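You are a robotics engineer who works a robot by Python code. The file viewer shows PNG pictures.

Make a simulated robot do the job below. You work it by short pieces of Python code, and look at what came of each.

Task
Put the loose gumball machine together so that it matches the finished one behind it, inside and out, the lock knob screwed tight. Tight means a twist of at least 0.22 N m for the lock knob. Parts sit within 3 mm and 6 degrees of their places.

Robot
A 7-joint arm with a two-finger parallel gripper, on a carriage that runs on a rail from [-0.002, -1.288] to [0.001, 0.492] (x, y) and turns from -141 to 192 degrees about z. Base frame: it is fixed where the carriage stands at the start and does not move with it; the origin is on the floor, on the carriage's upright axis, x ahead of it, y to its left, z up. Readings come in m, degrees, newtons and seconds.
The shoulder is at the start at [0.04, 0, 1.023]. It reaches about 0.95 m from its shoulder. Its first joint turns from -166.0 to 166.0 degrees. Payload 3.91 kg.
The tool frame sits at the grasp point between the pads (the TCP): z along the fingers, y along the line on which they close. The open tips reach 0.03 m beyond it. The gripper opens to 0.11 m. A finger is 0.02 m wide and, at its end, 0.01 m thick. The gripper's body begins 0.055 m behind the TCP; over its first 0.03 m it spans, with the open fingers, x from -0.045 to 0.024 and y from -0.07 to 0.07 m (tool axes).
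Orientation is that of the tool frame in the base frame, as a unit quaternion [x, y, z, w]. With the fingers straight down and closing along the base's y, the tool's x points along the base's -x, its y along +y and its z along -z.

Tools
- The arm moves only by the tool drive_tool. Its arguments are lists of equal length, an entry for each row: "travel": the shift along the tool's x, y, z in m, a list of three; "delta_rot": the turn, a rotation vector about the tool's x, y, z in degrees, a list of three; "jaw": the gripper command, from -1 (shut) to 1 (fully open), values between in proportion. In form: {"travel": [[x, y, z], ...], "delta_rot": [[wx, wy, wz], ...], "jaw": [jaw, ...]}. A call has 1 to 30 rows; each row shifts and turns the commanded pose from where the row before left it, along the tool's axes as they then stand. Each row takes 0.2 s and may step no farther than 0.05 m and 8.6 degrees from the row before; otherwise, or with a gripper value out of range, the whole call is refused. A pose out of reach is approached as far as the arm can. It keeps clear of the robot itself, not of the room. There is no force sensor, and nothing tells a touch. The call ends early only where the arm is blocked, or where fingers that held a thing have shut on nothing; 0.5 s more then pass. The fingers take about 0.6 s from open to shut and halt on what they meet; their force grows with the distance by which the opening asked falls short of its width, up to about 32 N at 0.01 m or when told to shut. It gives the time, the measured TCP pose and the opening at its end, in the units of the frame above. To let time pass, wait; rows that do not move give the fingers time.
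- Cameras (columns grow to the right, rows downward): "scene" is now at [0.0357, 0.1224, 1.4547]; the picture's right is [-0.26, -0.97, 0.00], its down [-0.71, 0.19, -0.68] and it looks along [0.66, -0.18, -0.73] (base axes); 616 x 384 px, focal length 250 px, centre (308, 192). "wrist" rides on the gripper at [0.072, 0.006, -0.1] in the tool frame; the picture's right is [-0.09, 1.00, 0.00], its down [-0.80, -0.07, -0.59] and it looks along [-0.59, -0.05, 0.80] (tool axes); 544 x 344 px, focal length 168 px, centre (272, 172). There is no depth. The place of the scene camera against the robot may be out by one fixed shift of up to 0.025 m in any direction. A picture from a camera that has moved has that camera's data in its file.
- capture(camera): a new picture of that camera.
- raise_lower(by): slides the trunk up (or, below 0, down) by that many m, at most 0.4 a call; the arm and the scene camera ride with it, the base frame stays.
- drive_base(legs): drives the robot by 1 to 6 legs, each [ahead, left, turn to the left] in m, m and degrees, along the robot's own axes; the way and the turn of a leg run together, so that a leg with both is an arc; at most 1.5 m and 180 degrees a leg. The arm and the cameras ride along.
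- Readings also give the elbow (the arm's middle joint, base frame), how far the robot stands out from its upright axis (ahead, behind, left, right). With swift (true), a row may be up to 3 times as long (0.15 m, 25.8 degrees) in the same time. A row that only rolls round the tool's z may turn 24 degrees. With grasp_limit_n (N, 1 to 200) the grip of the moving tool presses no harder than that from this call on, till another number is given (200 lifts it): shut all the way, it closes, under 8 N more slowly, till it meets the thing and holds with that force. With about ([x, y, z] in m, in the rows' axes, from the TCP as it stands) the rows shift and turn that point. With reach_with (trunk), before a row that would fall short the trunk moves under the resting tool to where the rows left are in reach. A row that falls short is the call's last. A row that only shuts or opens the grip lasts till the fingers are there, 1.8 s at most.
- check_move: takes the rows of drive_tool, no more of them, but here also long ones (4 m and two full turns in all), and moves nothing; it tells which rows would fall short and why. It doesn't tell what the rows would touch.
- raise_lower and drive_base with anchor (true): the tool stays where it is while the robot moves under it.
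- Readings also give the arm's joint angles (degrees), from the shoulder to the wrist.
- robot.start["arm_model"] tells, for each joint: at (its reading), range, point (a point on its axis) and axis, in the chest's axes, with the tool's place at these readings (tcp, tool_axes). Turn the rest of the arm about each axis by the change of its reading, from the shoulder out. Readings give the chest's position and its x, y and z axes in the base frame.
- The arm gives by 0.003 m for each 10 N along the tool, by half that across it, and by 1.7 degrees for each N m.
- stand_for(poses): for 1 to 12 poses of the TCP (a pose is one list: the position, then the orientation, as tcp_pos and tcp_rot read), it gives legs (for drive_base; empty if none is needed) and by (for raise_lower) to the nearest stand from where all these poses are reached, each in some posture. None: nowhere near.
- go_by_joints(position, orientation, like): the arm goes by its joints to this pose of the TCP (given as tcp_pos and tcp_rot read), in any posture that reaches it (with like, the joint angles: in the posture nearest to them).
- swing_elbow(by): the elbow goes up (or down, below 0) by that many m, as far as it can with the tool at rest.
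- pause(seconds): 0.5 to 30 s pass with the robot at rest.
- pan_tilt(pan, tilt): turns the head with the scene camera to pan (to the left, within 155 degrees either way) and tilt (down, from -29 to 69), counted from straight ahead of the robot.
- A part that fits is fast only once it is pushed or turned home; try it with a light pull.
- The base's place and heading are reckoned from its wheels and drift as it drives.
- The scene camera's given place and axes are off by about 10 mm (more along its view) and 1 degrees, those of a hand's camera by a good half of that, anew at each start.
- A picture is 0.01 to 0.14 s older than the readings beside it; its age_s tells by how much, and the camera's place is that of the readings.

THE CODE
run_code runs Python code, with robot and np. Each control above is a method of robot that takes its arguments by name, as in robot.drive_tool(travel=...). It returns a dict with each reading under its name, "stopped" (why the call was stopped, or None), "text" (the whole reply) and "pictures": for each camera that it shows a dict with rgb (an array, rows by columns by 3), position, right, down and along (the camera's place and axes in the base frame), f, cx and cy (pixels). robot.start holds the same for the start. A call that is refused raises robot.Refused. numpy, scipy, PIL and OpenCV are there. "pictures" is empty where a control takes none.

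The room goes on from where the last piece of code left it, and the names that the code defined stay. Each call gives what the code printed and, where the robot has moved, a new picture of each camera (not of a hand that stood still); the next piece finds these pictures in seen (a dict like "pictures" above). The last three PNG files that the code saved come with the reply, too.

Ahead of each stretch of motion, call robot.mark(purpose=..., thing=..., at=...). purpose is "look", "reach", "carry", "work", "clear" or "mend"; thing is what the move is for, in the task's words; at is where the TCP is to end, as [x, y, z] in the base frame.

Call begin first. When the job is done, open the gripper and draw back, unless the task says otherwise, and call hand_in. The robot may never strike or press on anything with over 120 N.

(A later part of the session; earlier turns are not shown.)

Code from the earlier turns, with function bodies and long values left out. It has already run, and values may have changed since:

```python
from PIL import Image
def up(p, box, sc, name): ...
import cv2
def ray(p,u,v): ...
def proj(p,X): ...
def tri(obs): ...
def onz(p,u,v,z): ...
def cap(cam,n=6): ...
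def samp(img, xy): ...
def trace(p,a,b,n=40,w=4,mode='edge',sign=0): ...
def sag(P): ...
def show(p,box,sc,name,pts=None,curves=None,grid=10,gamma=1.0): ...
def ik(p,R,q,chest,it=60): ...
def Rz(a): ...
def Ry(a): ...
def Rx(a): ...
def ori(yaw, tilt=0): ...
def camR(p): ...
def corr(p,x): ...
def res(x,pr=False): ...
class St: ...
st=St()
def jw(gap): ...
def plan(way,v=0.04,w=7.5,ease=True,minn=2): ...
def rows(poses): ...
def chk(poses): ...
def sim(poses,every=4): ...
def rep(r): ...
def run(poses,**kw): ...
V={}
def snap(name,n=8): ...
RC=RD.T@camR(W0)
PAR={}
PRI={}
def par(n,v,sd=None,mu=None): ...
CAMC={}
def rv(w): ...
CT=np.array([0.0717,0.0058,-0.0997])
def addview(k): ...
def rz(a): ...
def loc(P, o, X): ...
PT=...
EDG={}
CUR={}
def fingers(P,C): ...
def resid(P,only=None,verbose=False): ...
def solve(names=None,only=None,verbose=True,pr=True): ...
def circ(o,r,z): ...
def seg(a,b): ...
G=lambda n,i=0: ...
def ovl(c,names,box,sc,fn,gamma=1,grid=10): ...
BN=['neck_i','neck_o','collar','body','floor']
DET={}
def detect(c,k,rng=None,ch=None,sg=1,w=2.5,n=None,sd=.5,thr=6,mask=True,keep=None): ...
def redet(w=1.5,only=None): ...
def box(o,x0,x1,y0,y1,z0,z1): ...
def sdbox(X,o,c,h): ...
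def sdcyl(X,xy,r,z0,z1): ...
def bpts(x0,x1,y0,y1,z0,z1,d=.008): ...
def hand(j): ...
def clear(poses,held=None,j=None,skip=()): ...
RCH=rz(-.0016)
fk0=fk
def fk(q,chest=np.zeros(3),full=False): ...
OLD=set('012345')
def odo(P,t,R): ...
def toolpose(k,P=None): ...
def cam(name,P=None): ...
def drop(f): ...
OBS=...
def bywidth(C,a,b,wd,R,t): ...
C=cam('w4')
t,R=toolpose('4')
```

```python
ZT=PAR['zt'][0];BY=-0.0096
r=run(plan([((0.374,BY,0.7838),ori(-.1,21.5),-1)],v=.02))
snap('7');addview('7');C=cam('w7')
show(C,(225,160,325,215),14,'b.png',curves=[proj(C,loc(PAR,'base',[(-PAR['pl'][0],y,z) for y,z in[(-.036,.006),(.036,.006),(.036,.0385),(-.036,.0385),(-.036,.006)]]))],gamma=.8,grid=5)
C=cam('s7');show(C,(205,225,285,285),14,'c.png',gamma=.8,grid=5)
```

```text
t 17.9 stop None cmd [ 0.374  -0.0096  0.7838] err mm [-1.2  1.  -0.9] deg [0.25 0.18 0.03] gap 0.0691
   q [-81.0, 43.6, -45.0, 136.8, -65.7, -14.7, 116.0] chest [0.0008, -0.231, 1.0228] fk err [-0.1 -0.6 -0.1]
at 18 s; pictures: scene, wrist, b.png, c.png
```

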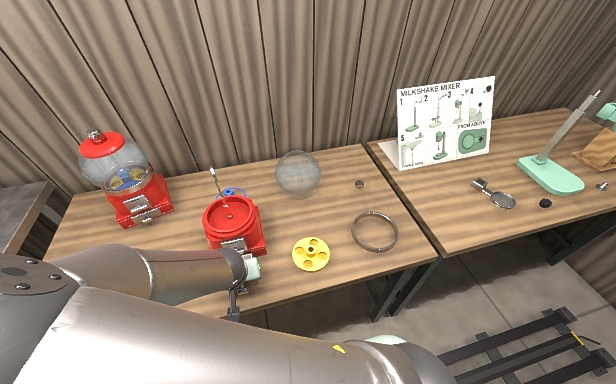

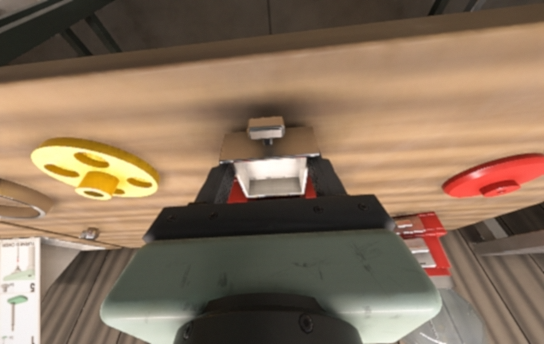

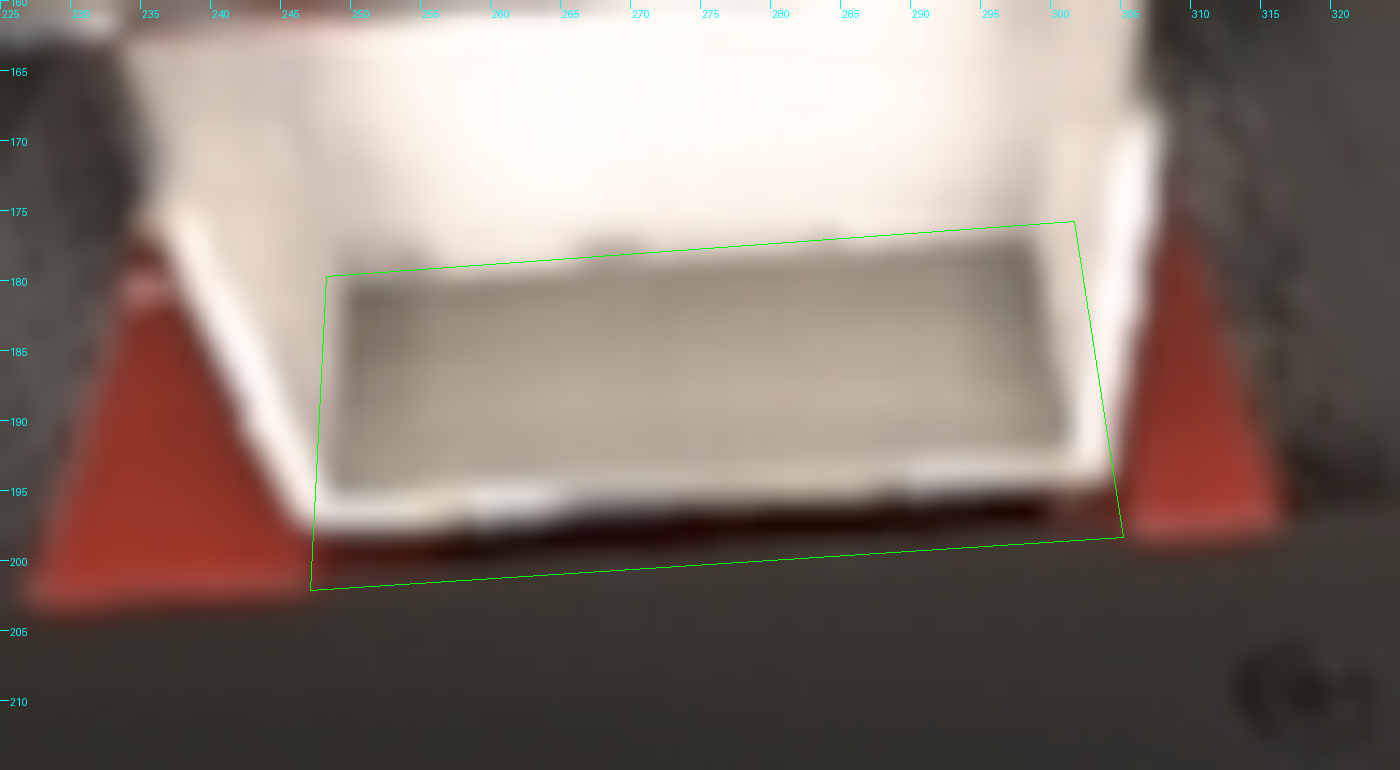

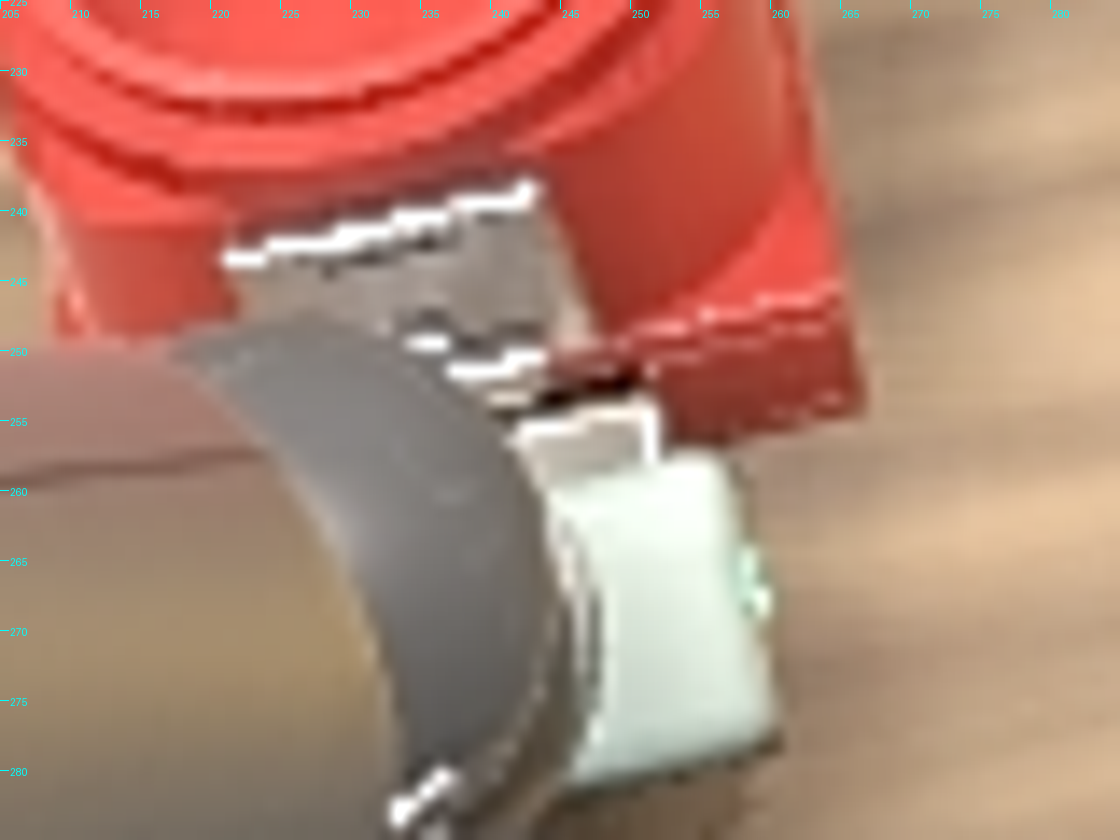

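```python
BY=-0.0088
r=run(plan([((0.377,BY,0.7832),ori(-.1,21.5),-1),((0.407,BY,0.7825),ori(-.1,21.5),-1)],v=.007))
snap('8');addview('8');C=cam('w8')
show(C,(205,110,335,215),11,'b.png',curves=[proj(C,loc(PAR,'base',[(-PAR['pl'][0],y,z) for y,z in[(-.036,.006),(.036,.006),(.036,.0385),(-.036,.0385),(-.036,.006)]]))],gamma=.8,grid=5)
ovl('s8',BN+['bFRbbBRb','bFRv'],(195,160,285,285),8,'c.png')
```

```text
t 19.6 stop None cmd [ 0.407  -0.0088  0.7825] err mm [-1.9 -0.4  1.1] deg [ 0.06  0.07 -0.24] gap 0.0691
   q [-74.8, 43.6, -42.3, 132.3, -73.5, -13.1, 120.4] chest [0.0, -0.2305, 1.0221] fk err [-1.4 -0.   0.8]
at 20 s; pictures: scene, wrist, b.png, c.png
```

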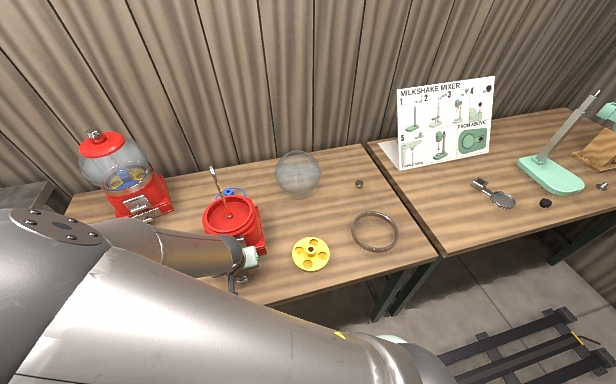

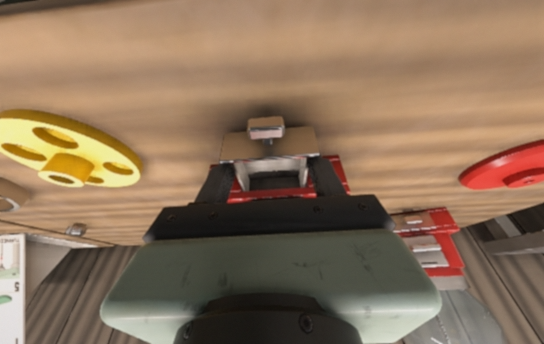

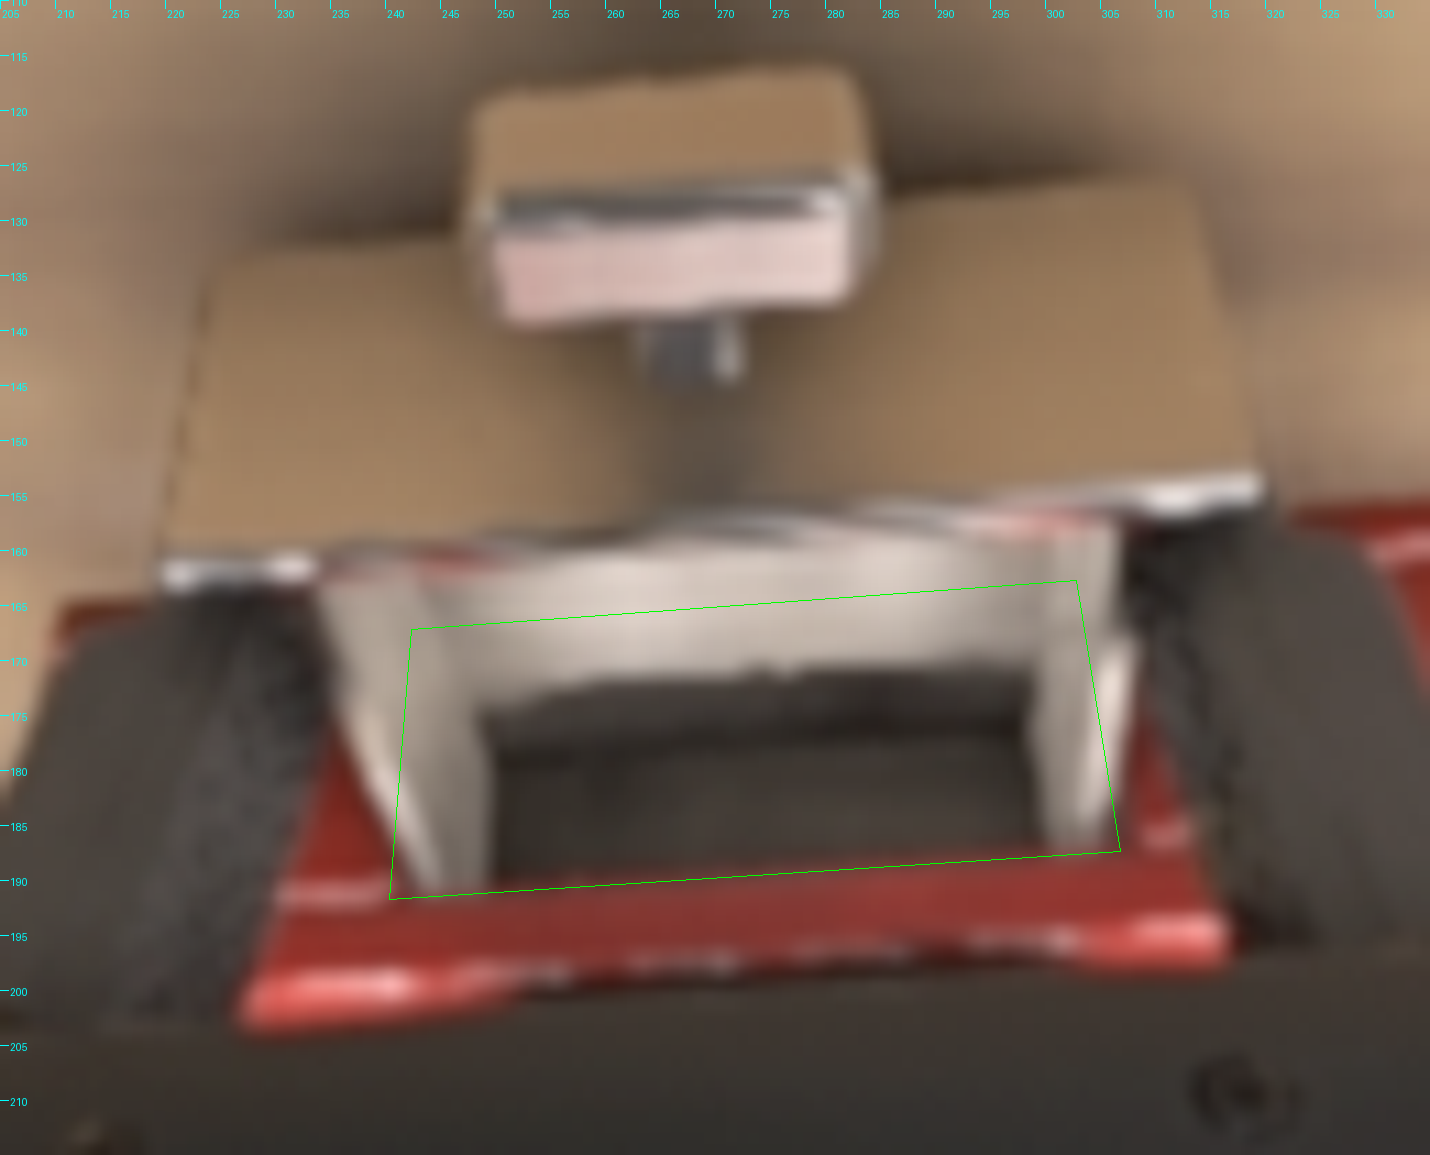

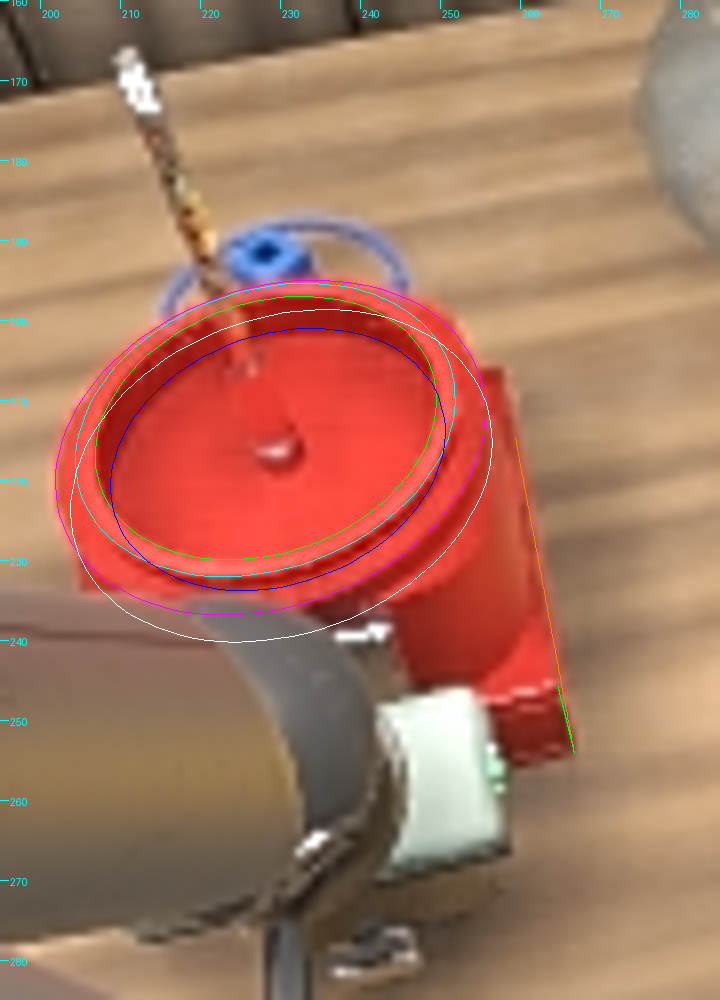

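```python
Rh=ori(-.1,33);ph=np.array([.3595,BY,.7815])
ps=[(st.p.copy(),st.R.copy(),jw(.094))];st.jaw=jw(.094)
ps+=plan([(ph,Rh,jw(.09))],v=.02)+[(ph,Rh,-1)]
print(chk(ps));clear(ps+[(ph+[.055,0,0],Rh,jw(.028))])
if 'every' in chk(ps):
    robot.mark(purpose='reach',thing='coin drawer handle',at=ph.tolist())
    r=run(ps,grasp_limit_n=15)
    snap('9');addview('9');C=cam('w9');show(C,(190,110,350,215),9,'b.png',gamma=.8,grid=5)
```

```text
every row is in reach
7 rows; {'table/hand': (9, 2), 'plinth/hand': (5, 6), 'body/hand': (9, 6), 'neck/hand': (20, 6), 'coin/hand': (11, 6)}
t 25.0 stop None cmd [ 0.3595 -0.0088  0.7815] err mm [ 0.1 -0.1  0.7] deg [ 0.27  0.23 -0.42] gap 0.0272
   q [-99.7, 57.6, -57.1, 142.1, -40.1, -24.2, 106.5] chest [0.0004, -0.2305, 1.0221] fk err [ 0.3  0.6 -0.2]
at 25 s; pictures: scene, wrist, b.png
```

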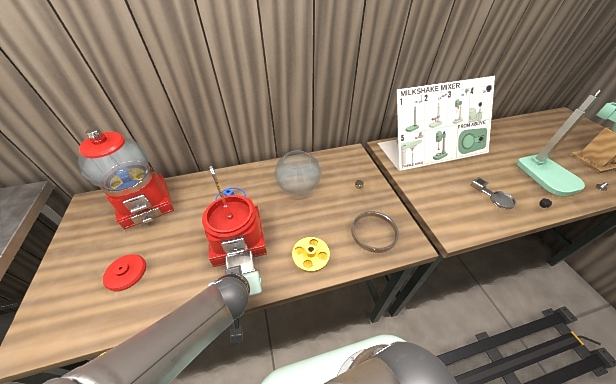

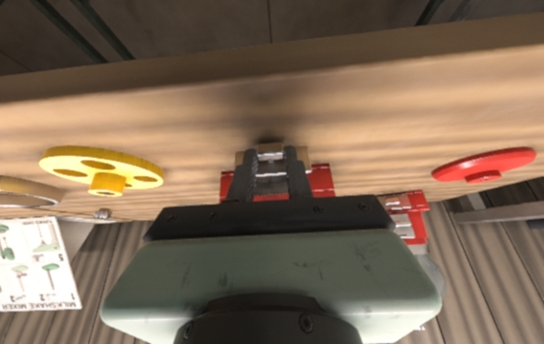

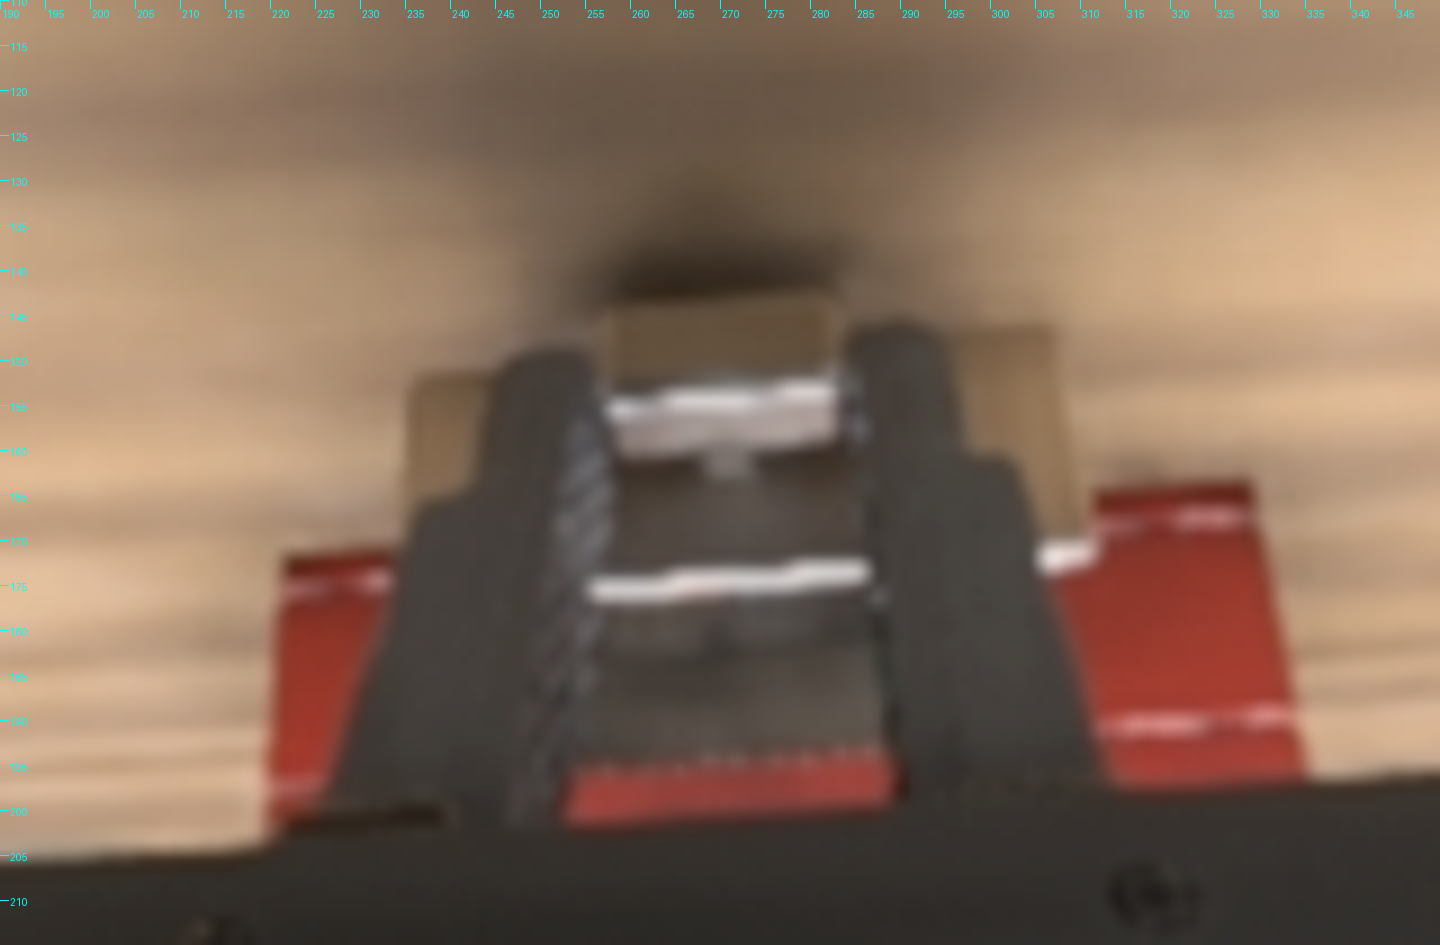

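```python
def onx(C,u,v,o,x):
    O,d=ray(C,u,v);M=rz(PAR[o][2]);O=M.T@(O-loc(PAR,o,[0,0,0])[0]);d=M.T@d;return O+d*(x-O[0])/d[0]
C=cam('w8');t,R=toolpose('8');print('w8 bottom',bywidth(C,(223.8,133.8),(313,126),.079,R,t),'top',bywidth(C,(219.3,162.3),(320,154.3),.079,R,t))
C=cam('w9');t,R=toolpose('9');print('w9 bottom',bywidth(C,(235.6,151.8),(307.2,146),.079,R,t));print('top',onx(C,271,174.4,'base',-.1325))
C=cam('w1');print('ref plate top',onx(C,466,21.5,'ref',-.0785),onx(C,423,61,'ref',-.0785),'ref plinth top',onx(C,480,15,'ref',-.077),onx(C,422,67,'ref',-.077))
show(cam('w8'),(385,195,475,285),10,'a.png',grid=5)
show(cam('s9'),(205,235,275,295),14,'c.png',gamma=.8,grid=5)
```

```text
w8 bottom (array([ 0.3858, -0.0478,  0.751 ]), array([0.3861, 0.0312, 0.7508])) top (array([ 0.3861, -0.0475,  0.7823]), array([0.3864, 0.0315, 0.7821]))
w9 bottom (array([ 0.3856, -0.0466,  0.7437]), array([0.3861, 0.0324, 0.7437]))
top [-0.1325  0.0004  0.031 ]
ref plate top [-0.0785  0.0433  0.0344] [-0.0785 -0.0389  0.0331] ref plinth top [-0.077   0.0554  0.0481] [-0.077  -0.0499  0.0456]
at 25 s; pictures: a.png, c.png
```

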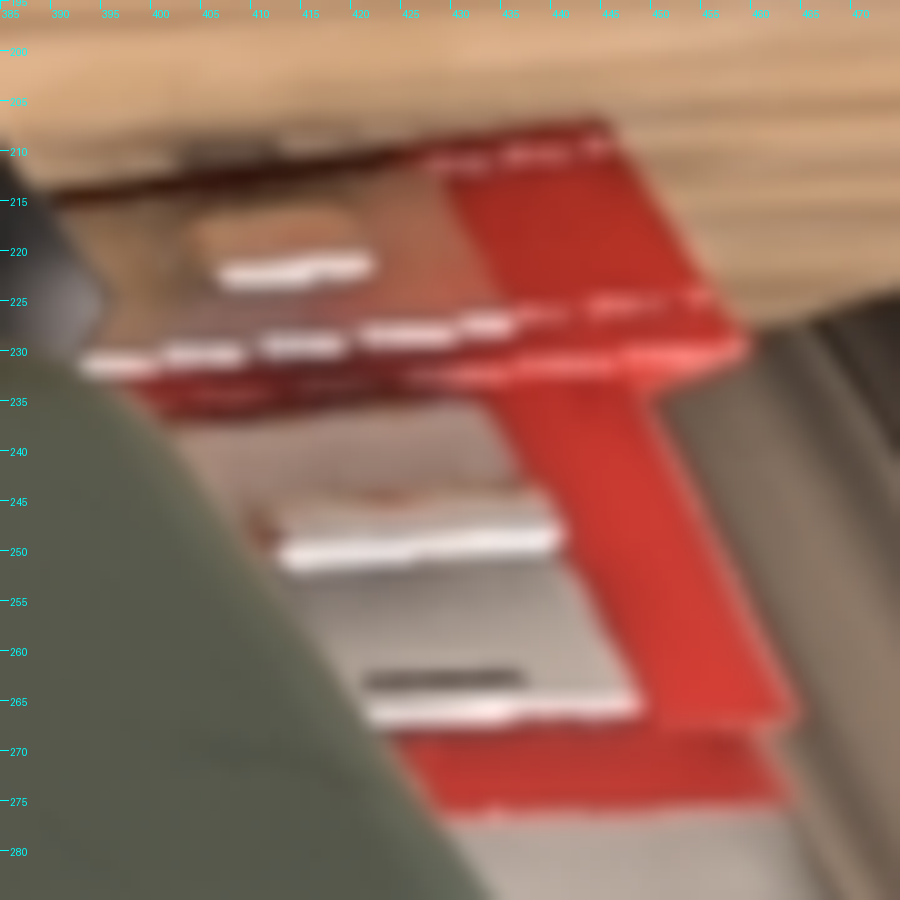

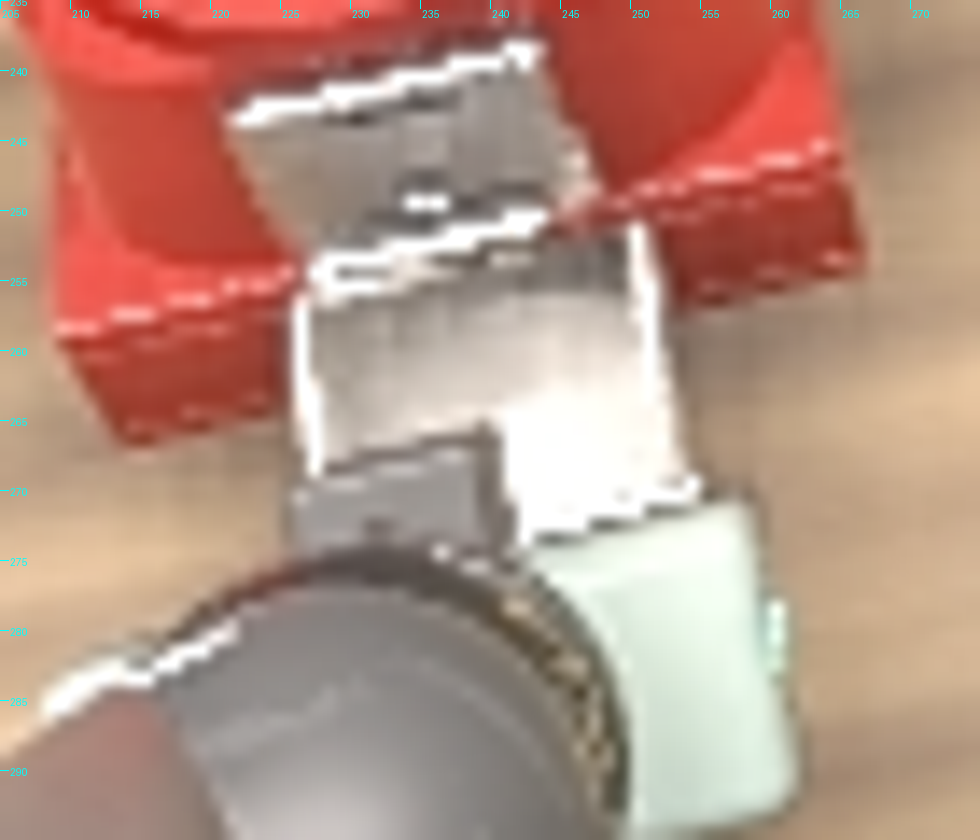

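```python
Rh2=ori(-.1,28)
ps=plan([((.368,BY,.7872),Rh2,-1),((.4175,BY-.0003,.7872),Rh2,-1)],v=.009)
print(chk(ps));clear(ps,j=jw(.028))
robot.mark(purpose='work',thing='coin drawer',at=[.4175,BY,.7872])
r=run(ps)
snap('10');addview('10');C=cam('w10');show(C,(190,110,350,215),9,'b.png',gamma=.8,grid=5,curves=[proj(C,loc(PAR,'base',[(-PAR['pl'][0]-.003,y,z) for y,z in[(-.0395,.006),(.0395,.006),(.0395,.038),(-.0395,.038),(-.0395,.006)]])),proj(C,np.vstack([PT[k](PAR) for k in('bFLt','bFLb','bFRb','bFRt')]))])
ovl('s10',BN+['bFRbbBRb','bFRv'],(195,160,285,285),8,'c.png')
```

```text
every row is in reach
9 rows; {'table/hand': (12, 0), 'plinth/hand': (3, 8), 'coin/hand': (4, 8), 'body/hand': (8, 8), 'neck/hand': (18, 8)}
t 27.1 stop None cmd [ 0.4175 -0.0091  0.7872] err mm [-5.4  0.4  3.3] deg [ 0.17  0.57 -0.09] gap 0.0273
   q [-83.2, 49.0, -50.7, 133.8, -57.2, -17.7, 109.4] chest [-0.0009, -0.2305, 1.0216] fk err [-4.5  0.4  1.6]
at 27 s; pictures: scene, wrist, b.png, c.png
```

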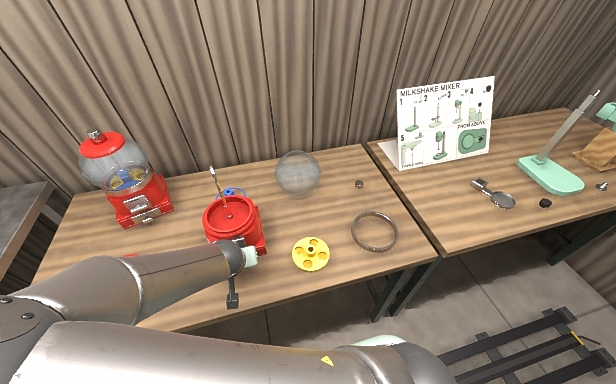

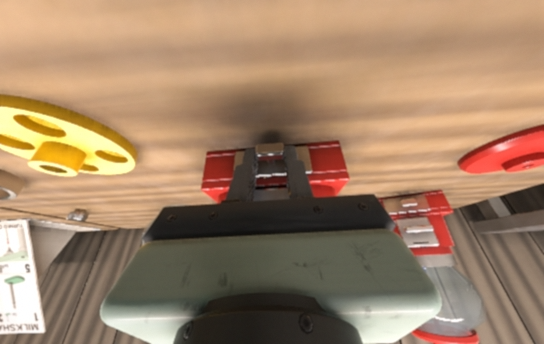

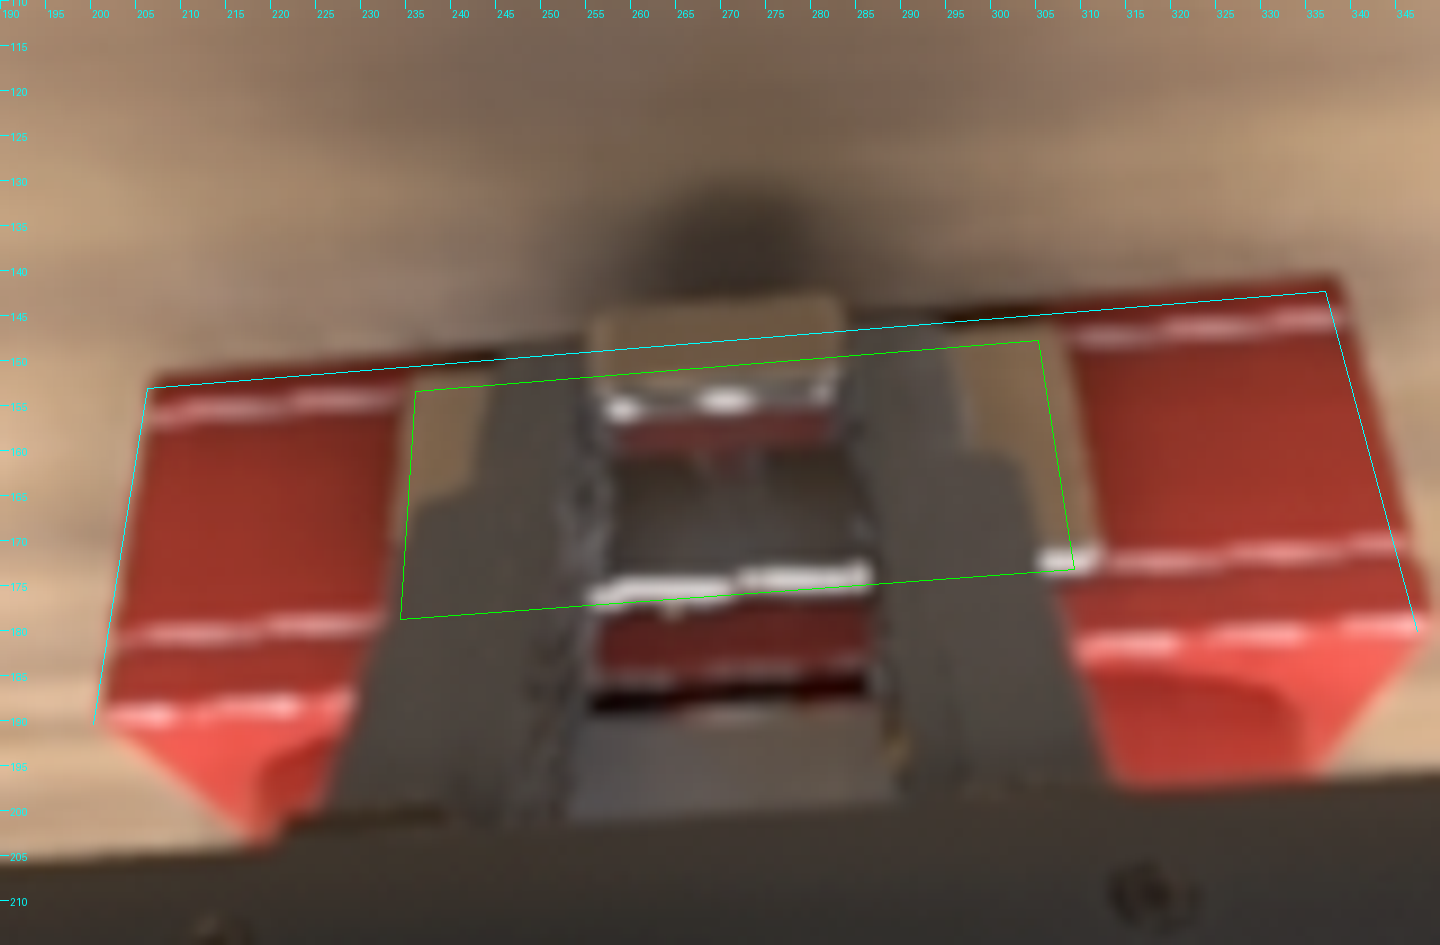

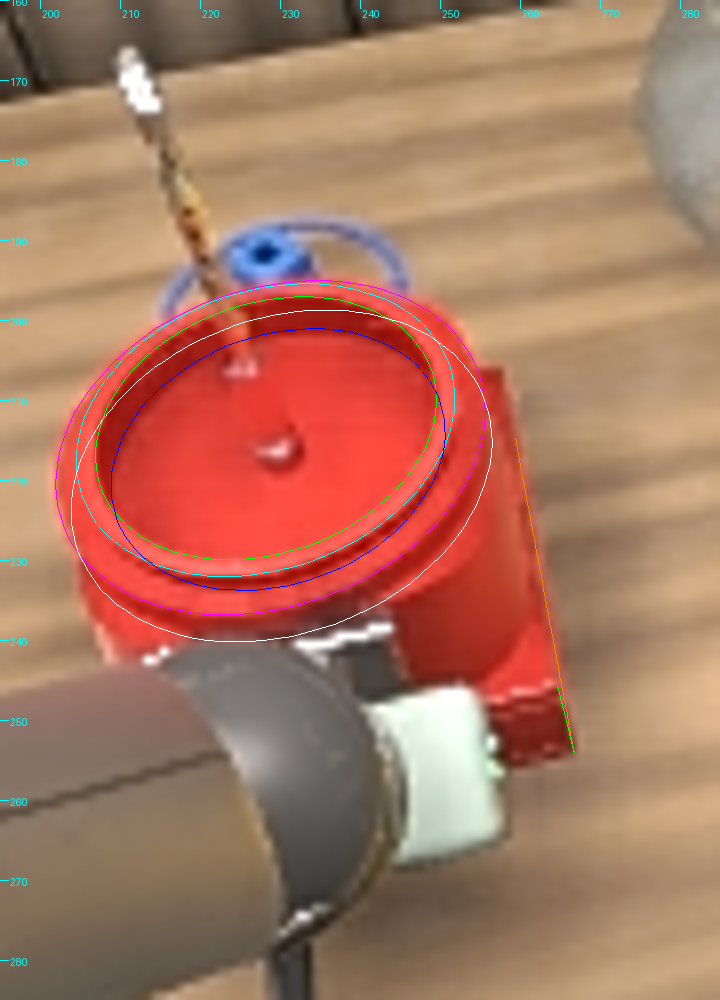

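```python
robot.mark(purpose='work',thing='coin drawer',at=[.4098,BY,.7902])
r=run(plan([((.4098,BY,.7902),Rh2,-1)],v=.005,ease=False))
snap('11');addview('11')
def pair(ks,box,sc,fn,gamma=1,vert=True):
    ims=[]
    for k in ks:
        show(V[k[1:]][k[0]],box,sc,'/tmp/t.png',gamma=gamma,grid=10);ims.append(np.array(Image.open('/tmp/t.png')))
    Image.fromarray(np.vstack(ims) if vert else np.hstack(ims)).save(fn)
pair(['w10','w11'],(190,135,355,200),9,'a.png',.8)
```

```text
t 28.5 stop None cmd [ 0.4098 -0.0088  0.7902] err mm [-0.3  1.2  1. ] deg [ 0.11  0.12 -0.34] gap 0.0272
   q [-84.5, 49.3, -51.3, 134.5, -55.6, -18.0, 108.8] chest [0.0001, -0.2301, 1.0229] fk err [-0.3  1.1  0.2]
at 29 s; pictures: scene, wrist, t.png, a.png
```

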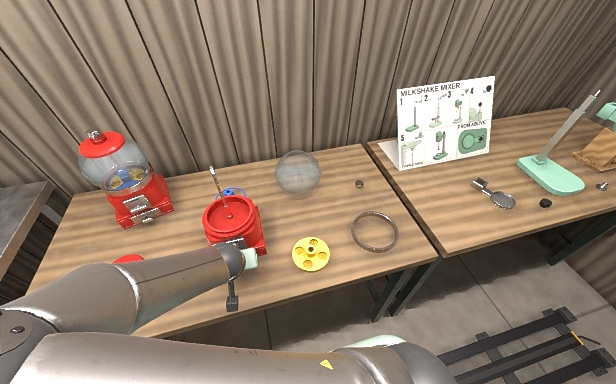

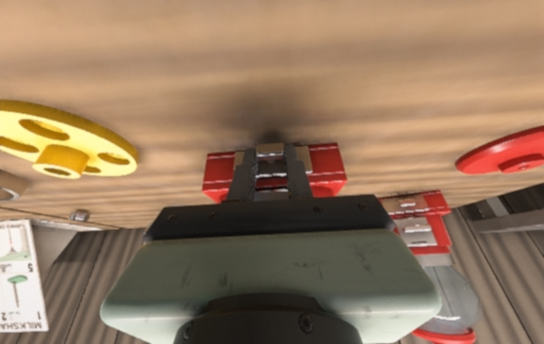

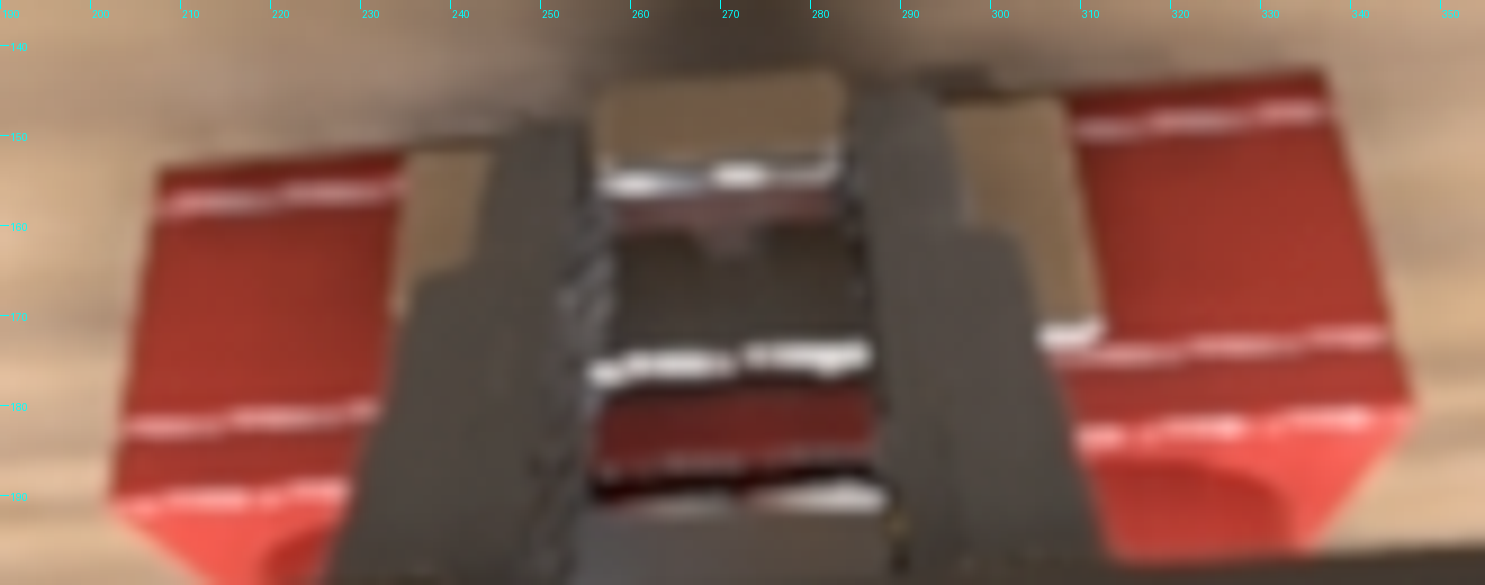

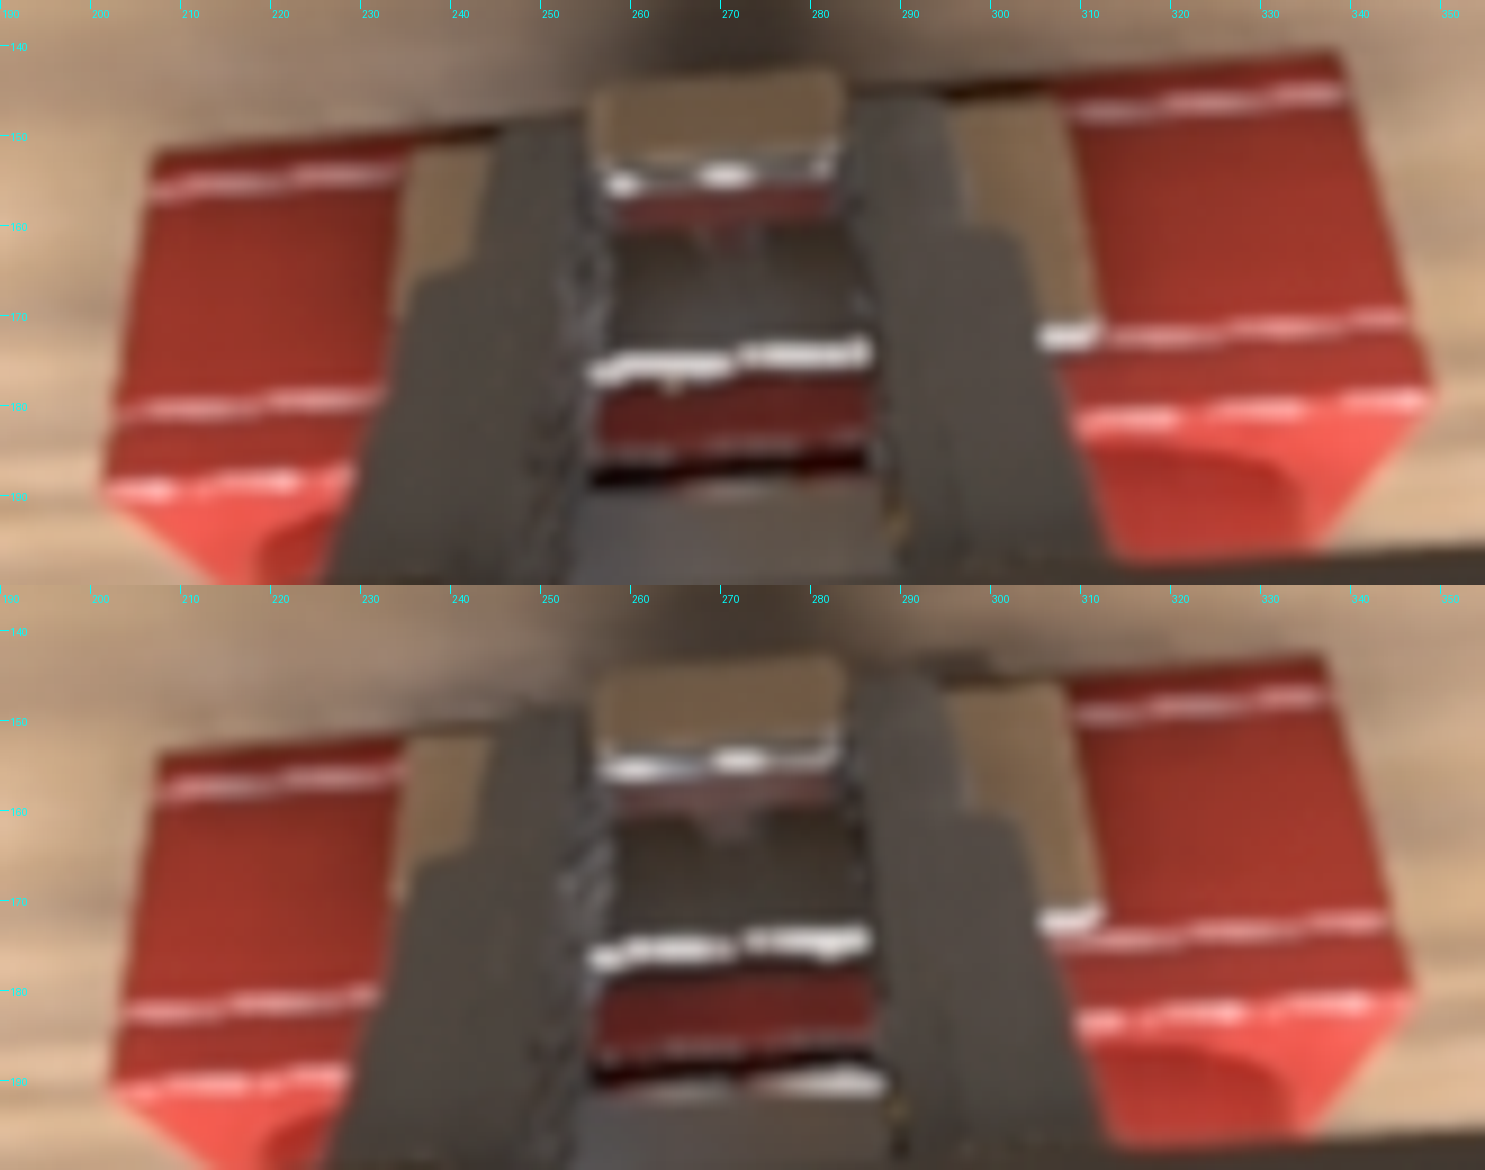

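```python
def pair(ks,box,sc,fn,gamma=1,vert=True):
    ims=[]
    for k in ks:
        show(V[k[1:]][k[0]],box,sc,'/tmp/t.bmp',gamma=gamma,grid=10);ims.append(np.array(Image.open('/tmp/t.bmp')))
    Image.fromarray(np.vstack(ims) if vert else np.hstack(ims)).save(fn)
def rect(c,o,x,ys=(.09,-.09),zs=(.07,-.03),sc=4000):
    Y,Z=np.meshgrid(np.arange(ys[0],ys[1],-1/sc),np.arange(zs[0],zs[1],-1/sc))
    uv=proj(cam(c),loc(PAR,o,np.stack([np.full(Y.size,x),Y.ravel(),Z.ravel()],1))).reshape(*Y.shape,2).astype(np.float32)-.5
    im=cv2.remap(V[c[1:]][c[0]]['rgb'],uv[...,0],uv[...,1],cv2.INTER_CUBIC)
    for z in np.arange(-.02,.07,.01):
        y=int((zs[0]-z)*sc);cv2.line(im,(0,y),(15,y),(0,255,255),1);cv2.line(im,(195,y),(205,y),(0,255,255),1);cv2.putText(im,'%d'%round(z*1000),(18,y+4),0,.4,(0,255,255))
    cv2.putText(im,c+' '+o,(300,20),0,.6,(0,255,0),2);return im
Image.fromarray(np.vstack([np.hstack([rect('w1','ref',-.077),rect('w0','ref',-.077)]),np.hstack([rect('w10','ref',-.077),rect('s9','ref',-.077)]),np.hstack([rect('w10','base',-.0785),rect('w11','base',-.0775)])])).save('a.png')
for c,o in[('w1','ref'),('w0','ref'),('w10','ref'),('s9','ref'),('w10','base')]:
    O=rz(PAR[o][2]).T@(cam(c)['position']-loc(PAR,o,[-.077,0,.039])[0]);print(c,o,O,O[2]/-O[0])
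```

```text
w1 ref [-0.32   -0.1925  0.4497] 1.4052283411678
w0 ref [-0.6276 -0.4688  0.5002] 0.7970439180783547
w10 ref [-0.4521 -0.1583  0.0749] 0.16566706831858025
s9 ref [-0.7032 -0.2016  0.6352] 0.90329432099105
w10 base [-0.1615  0.0103  0.0749] 0.46375950286950135
at 29 s; pictures: a.png
```

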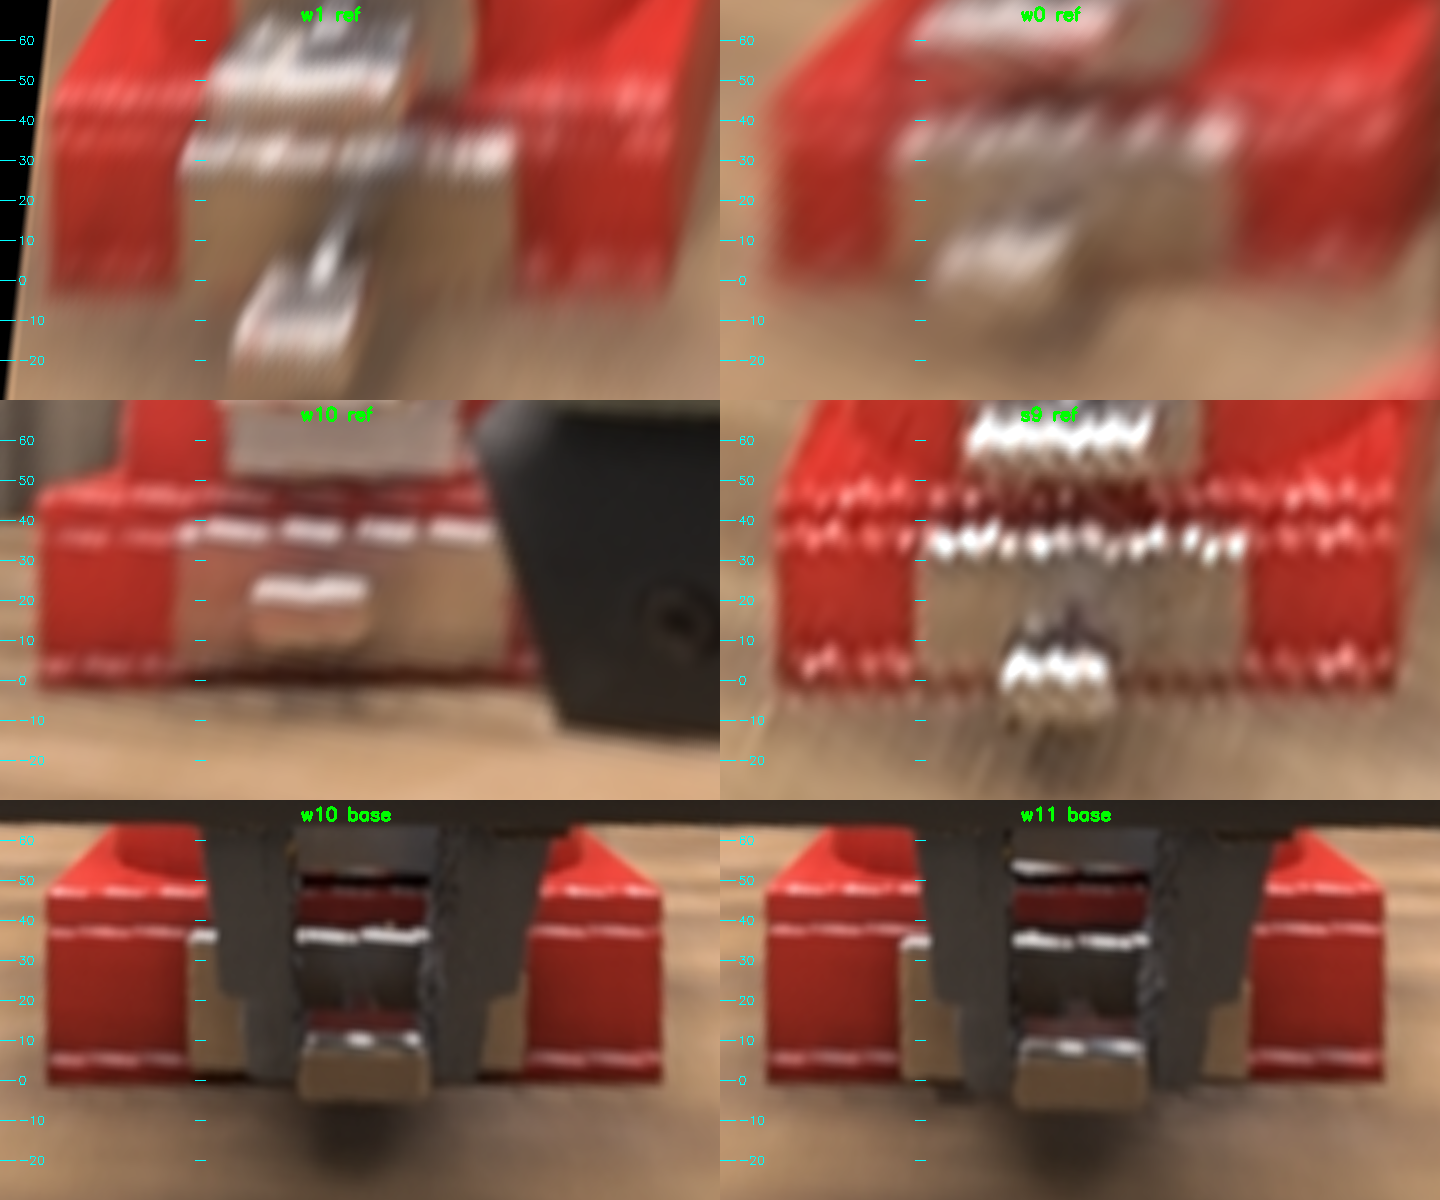

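```python
robot.mark(purpose='work',thing='coin drawer',at=[.4205,BY,.7875])
r=run(plan([((.4205,BY-.0003,.7872),Rh2,-1)],v=.004,ease=False),grasp_limit_n=30)
snap('12');addview('12')
pair(['w10','w12'],(190,135,355,200),9,'a.png',.8)
pair(['s9','s12'],(195,160,275,260),9,'b.png',vert=False)
```

```text
t 29.3 stop None cmd [ 0.4205 -0.0091  0.7872] err mm [-6.3  1.2  3.7] deg [ 0.22  0.71 -0.32] gap 0.0269
   q [-82.8, 48.9, -50.4, 133.4, -58.6, -17.5, 110.7] chest [-0.0022, -0.2288, 1.0244] fk err [-7.8  3.2  3.9]
at 29 s; pictures: scene, wrist, a.png, b.png
```

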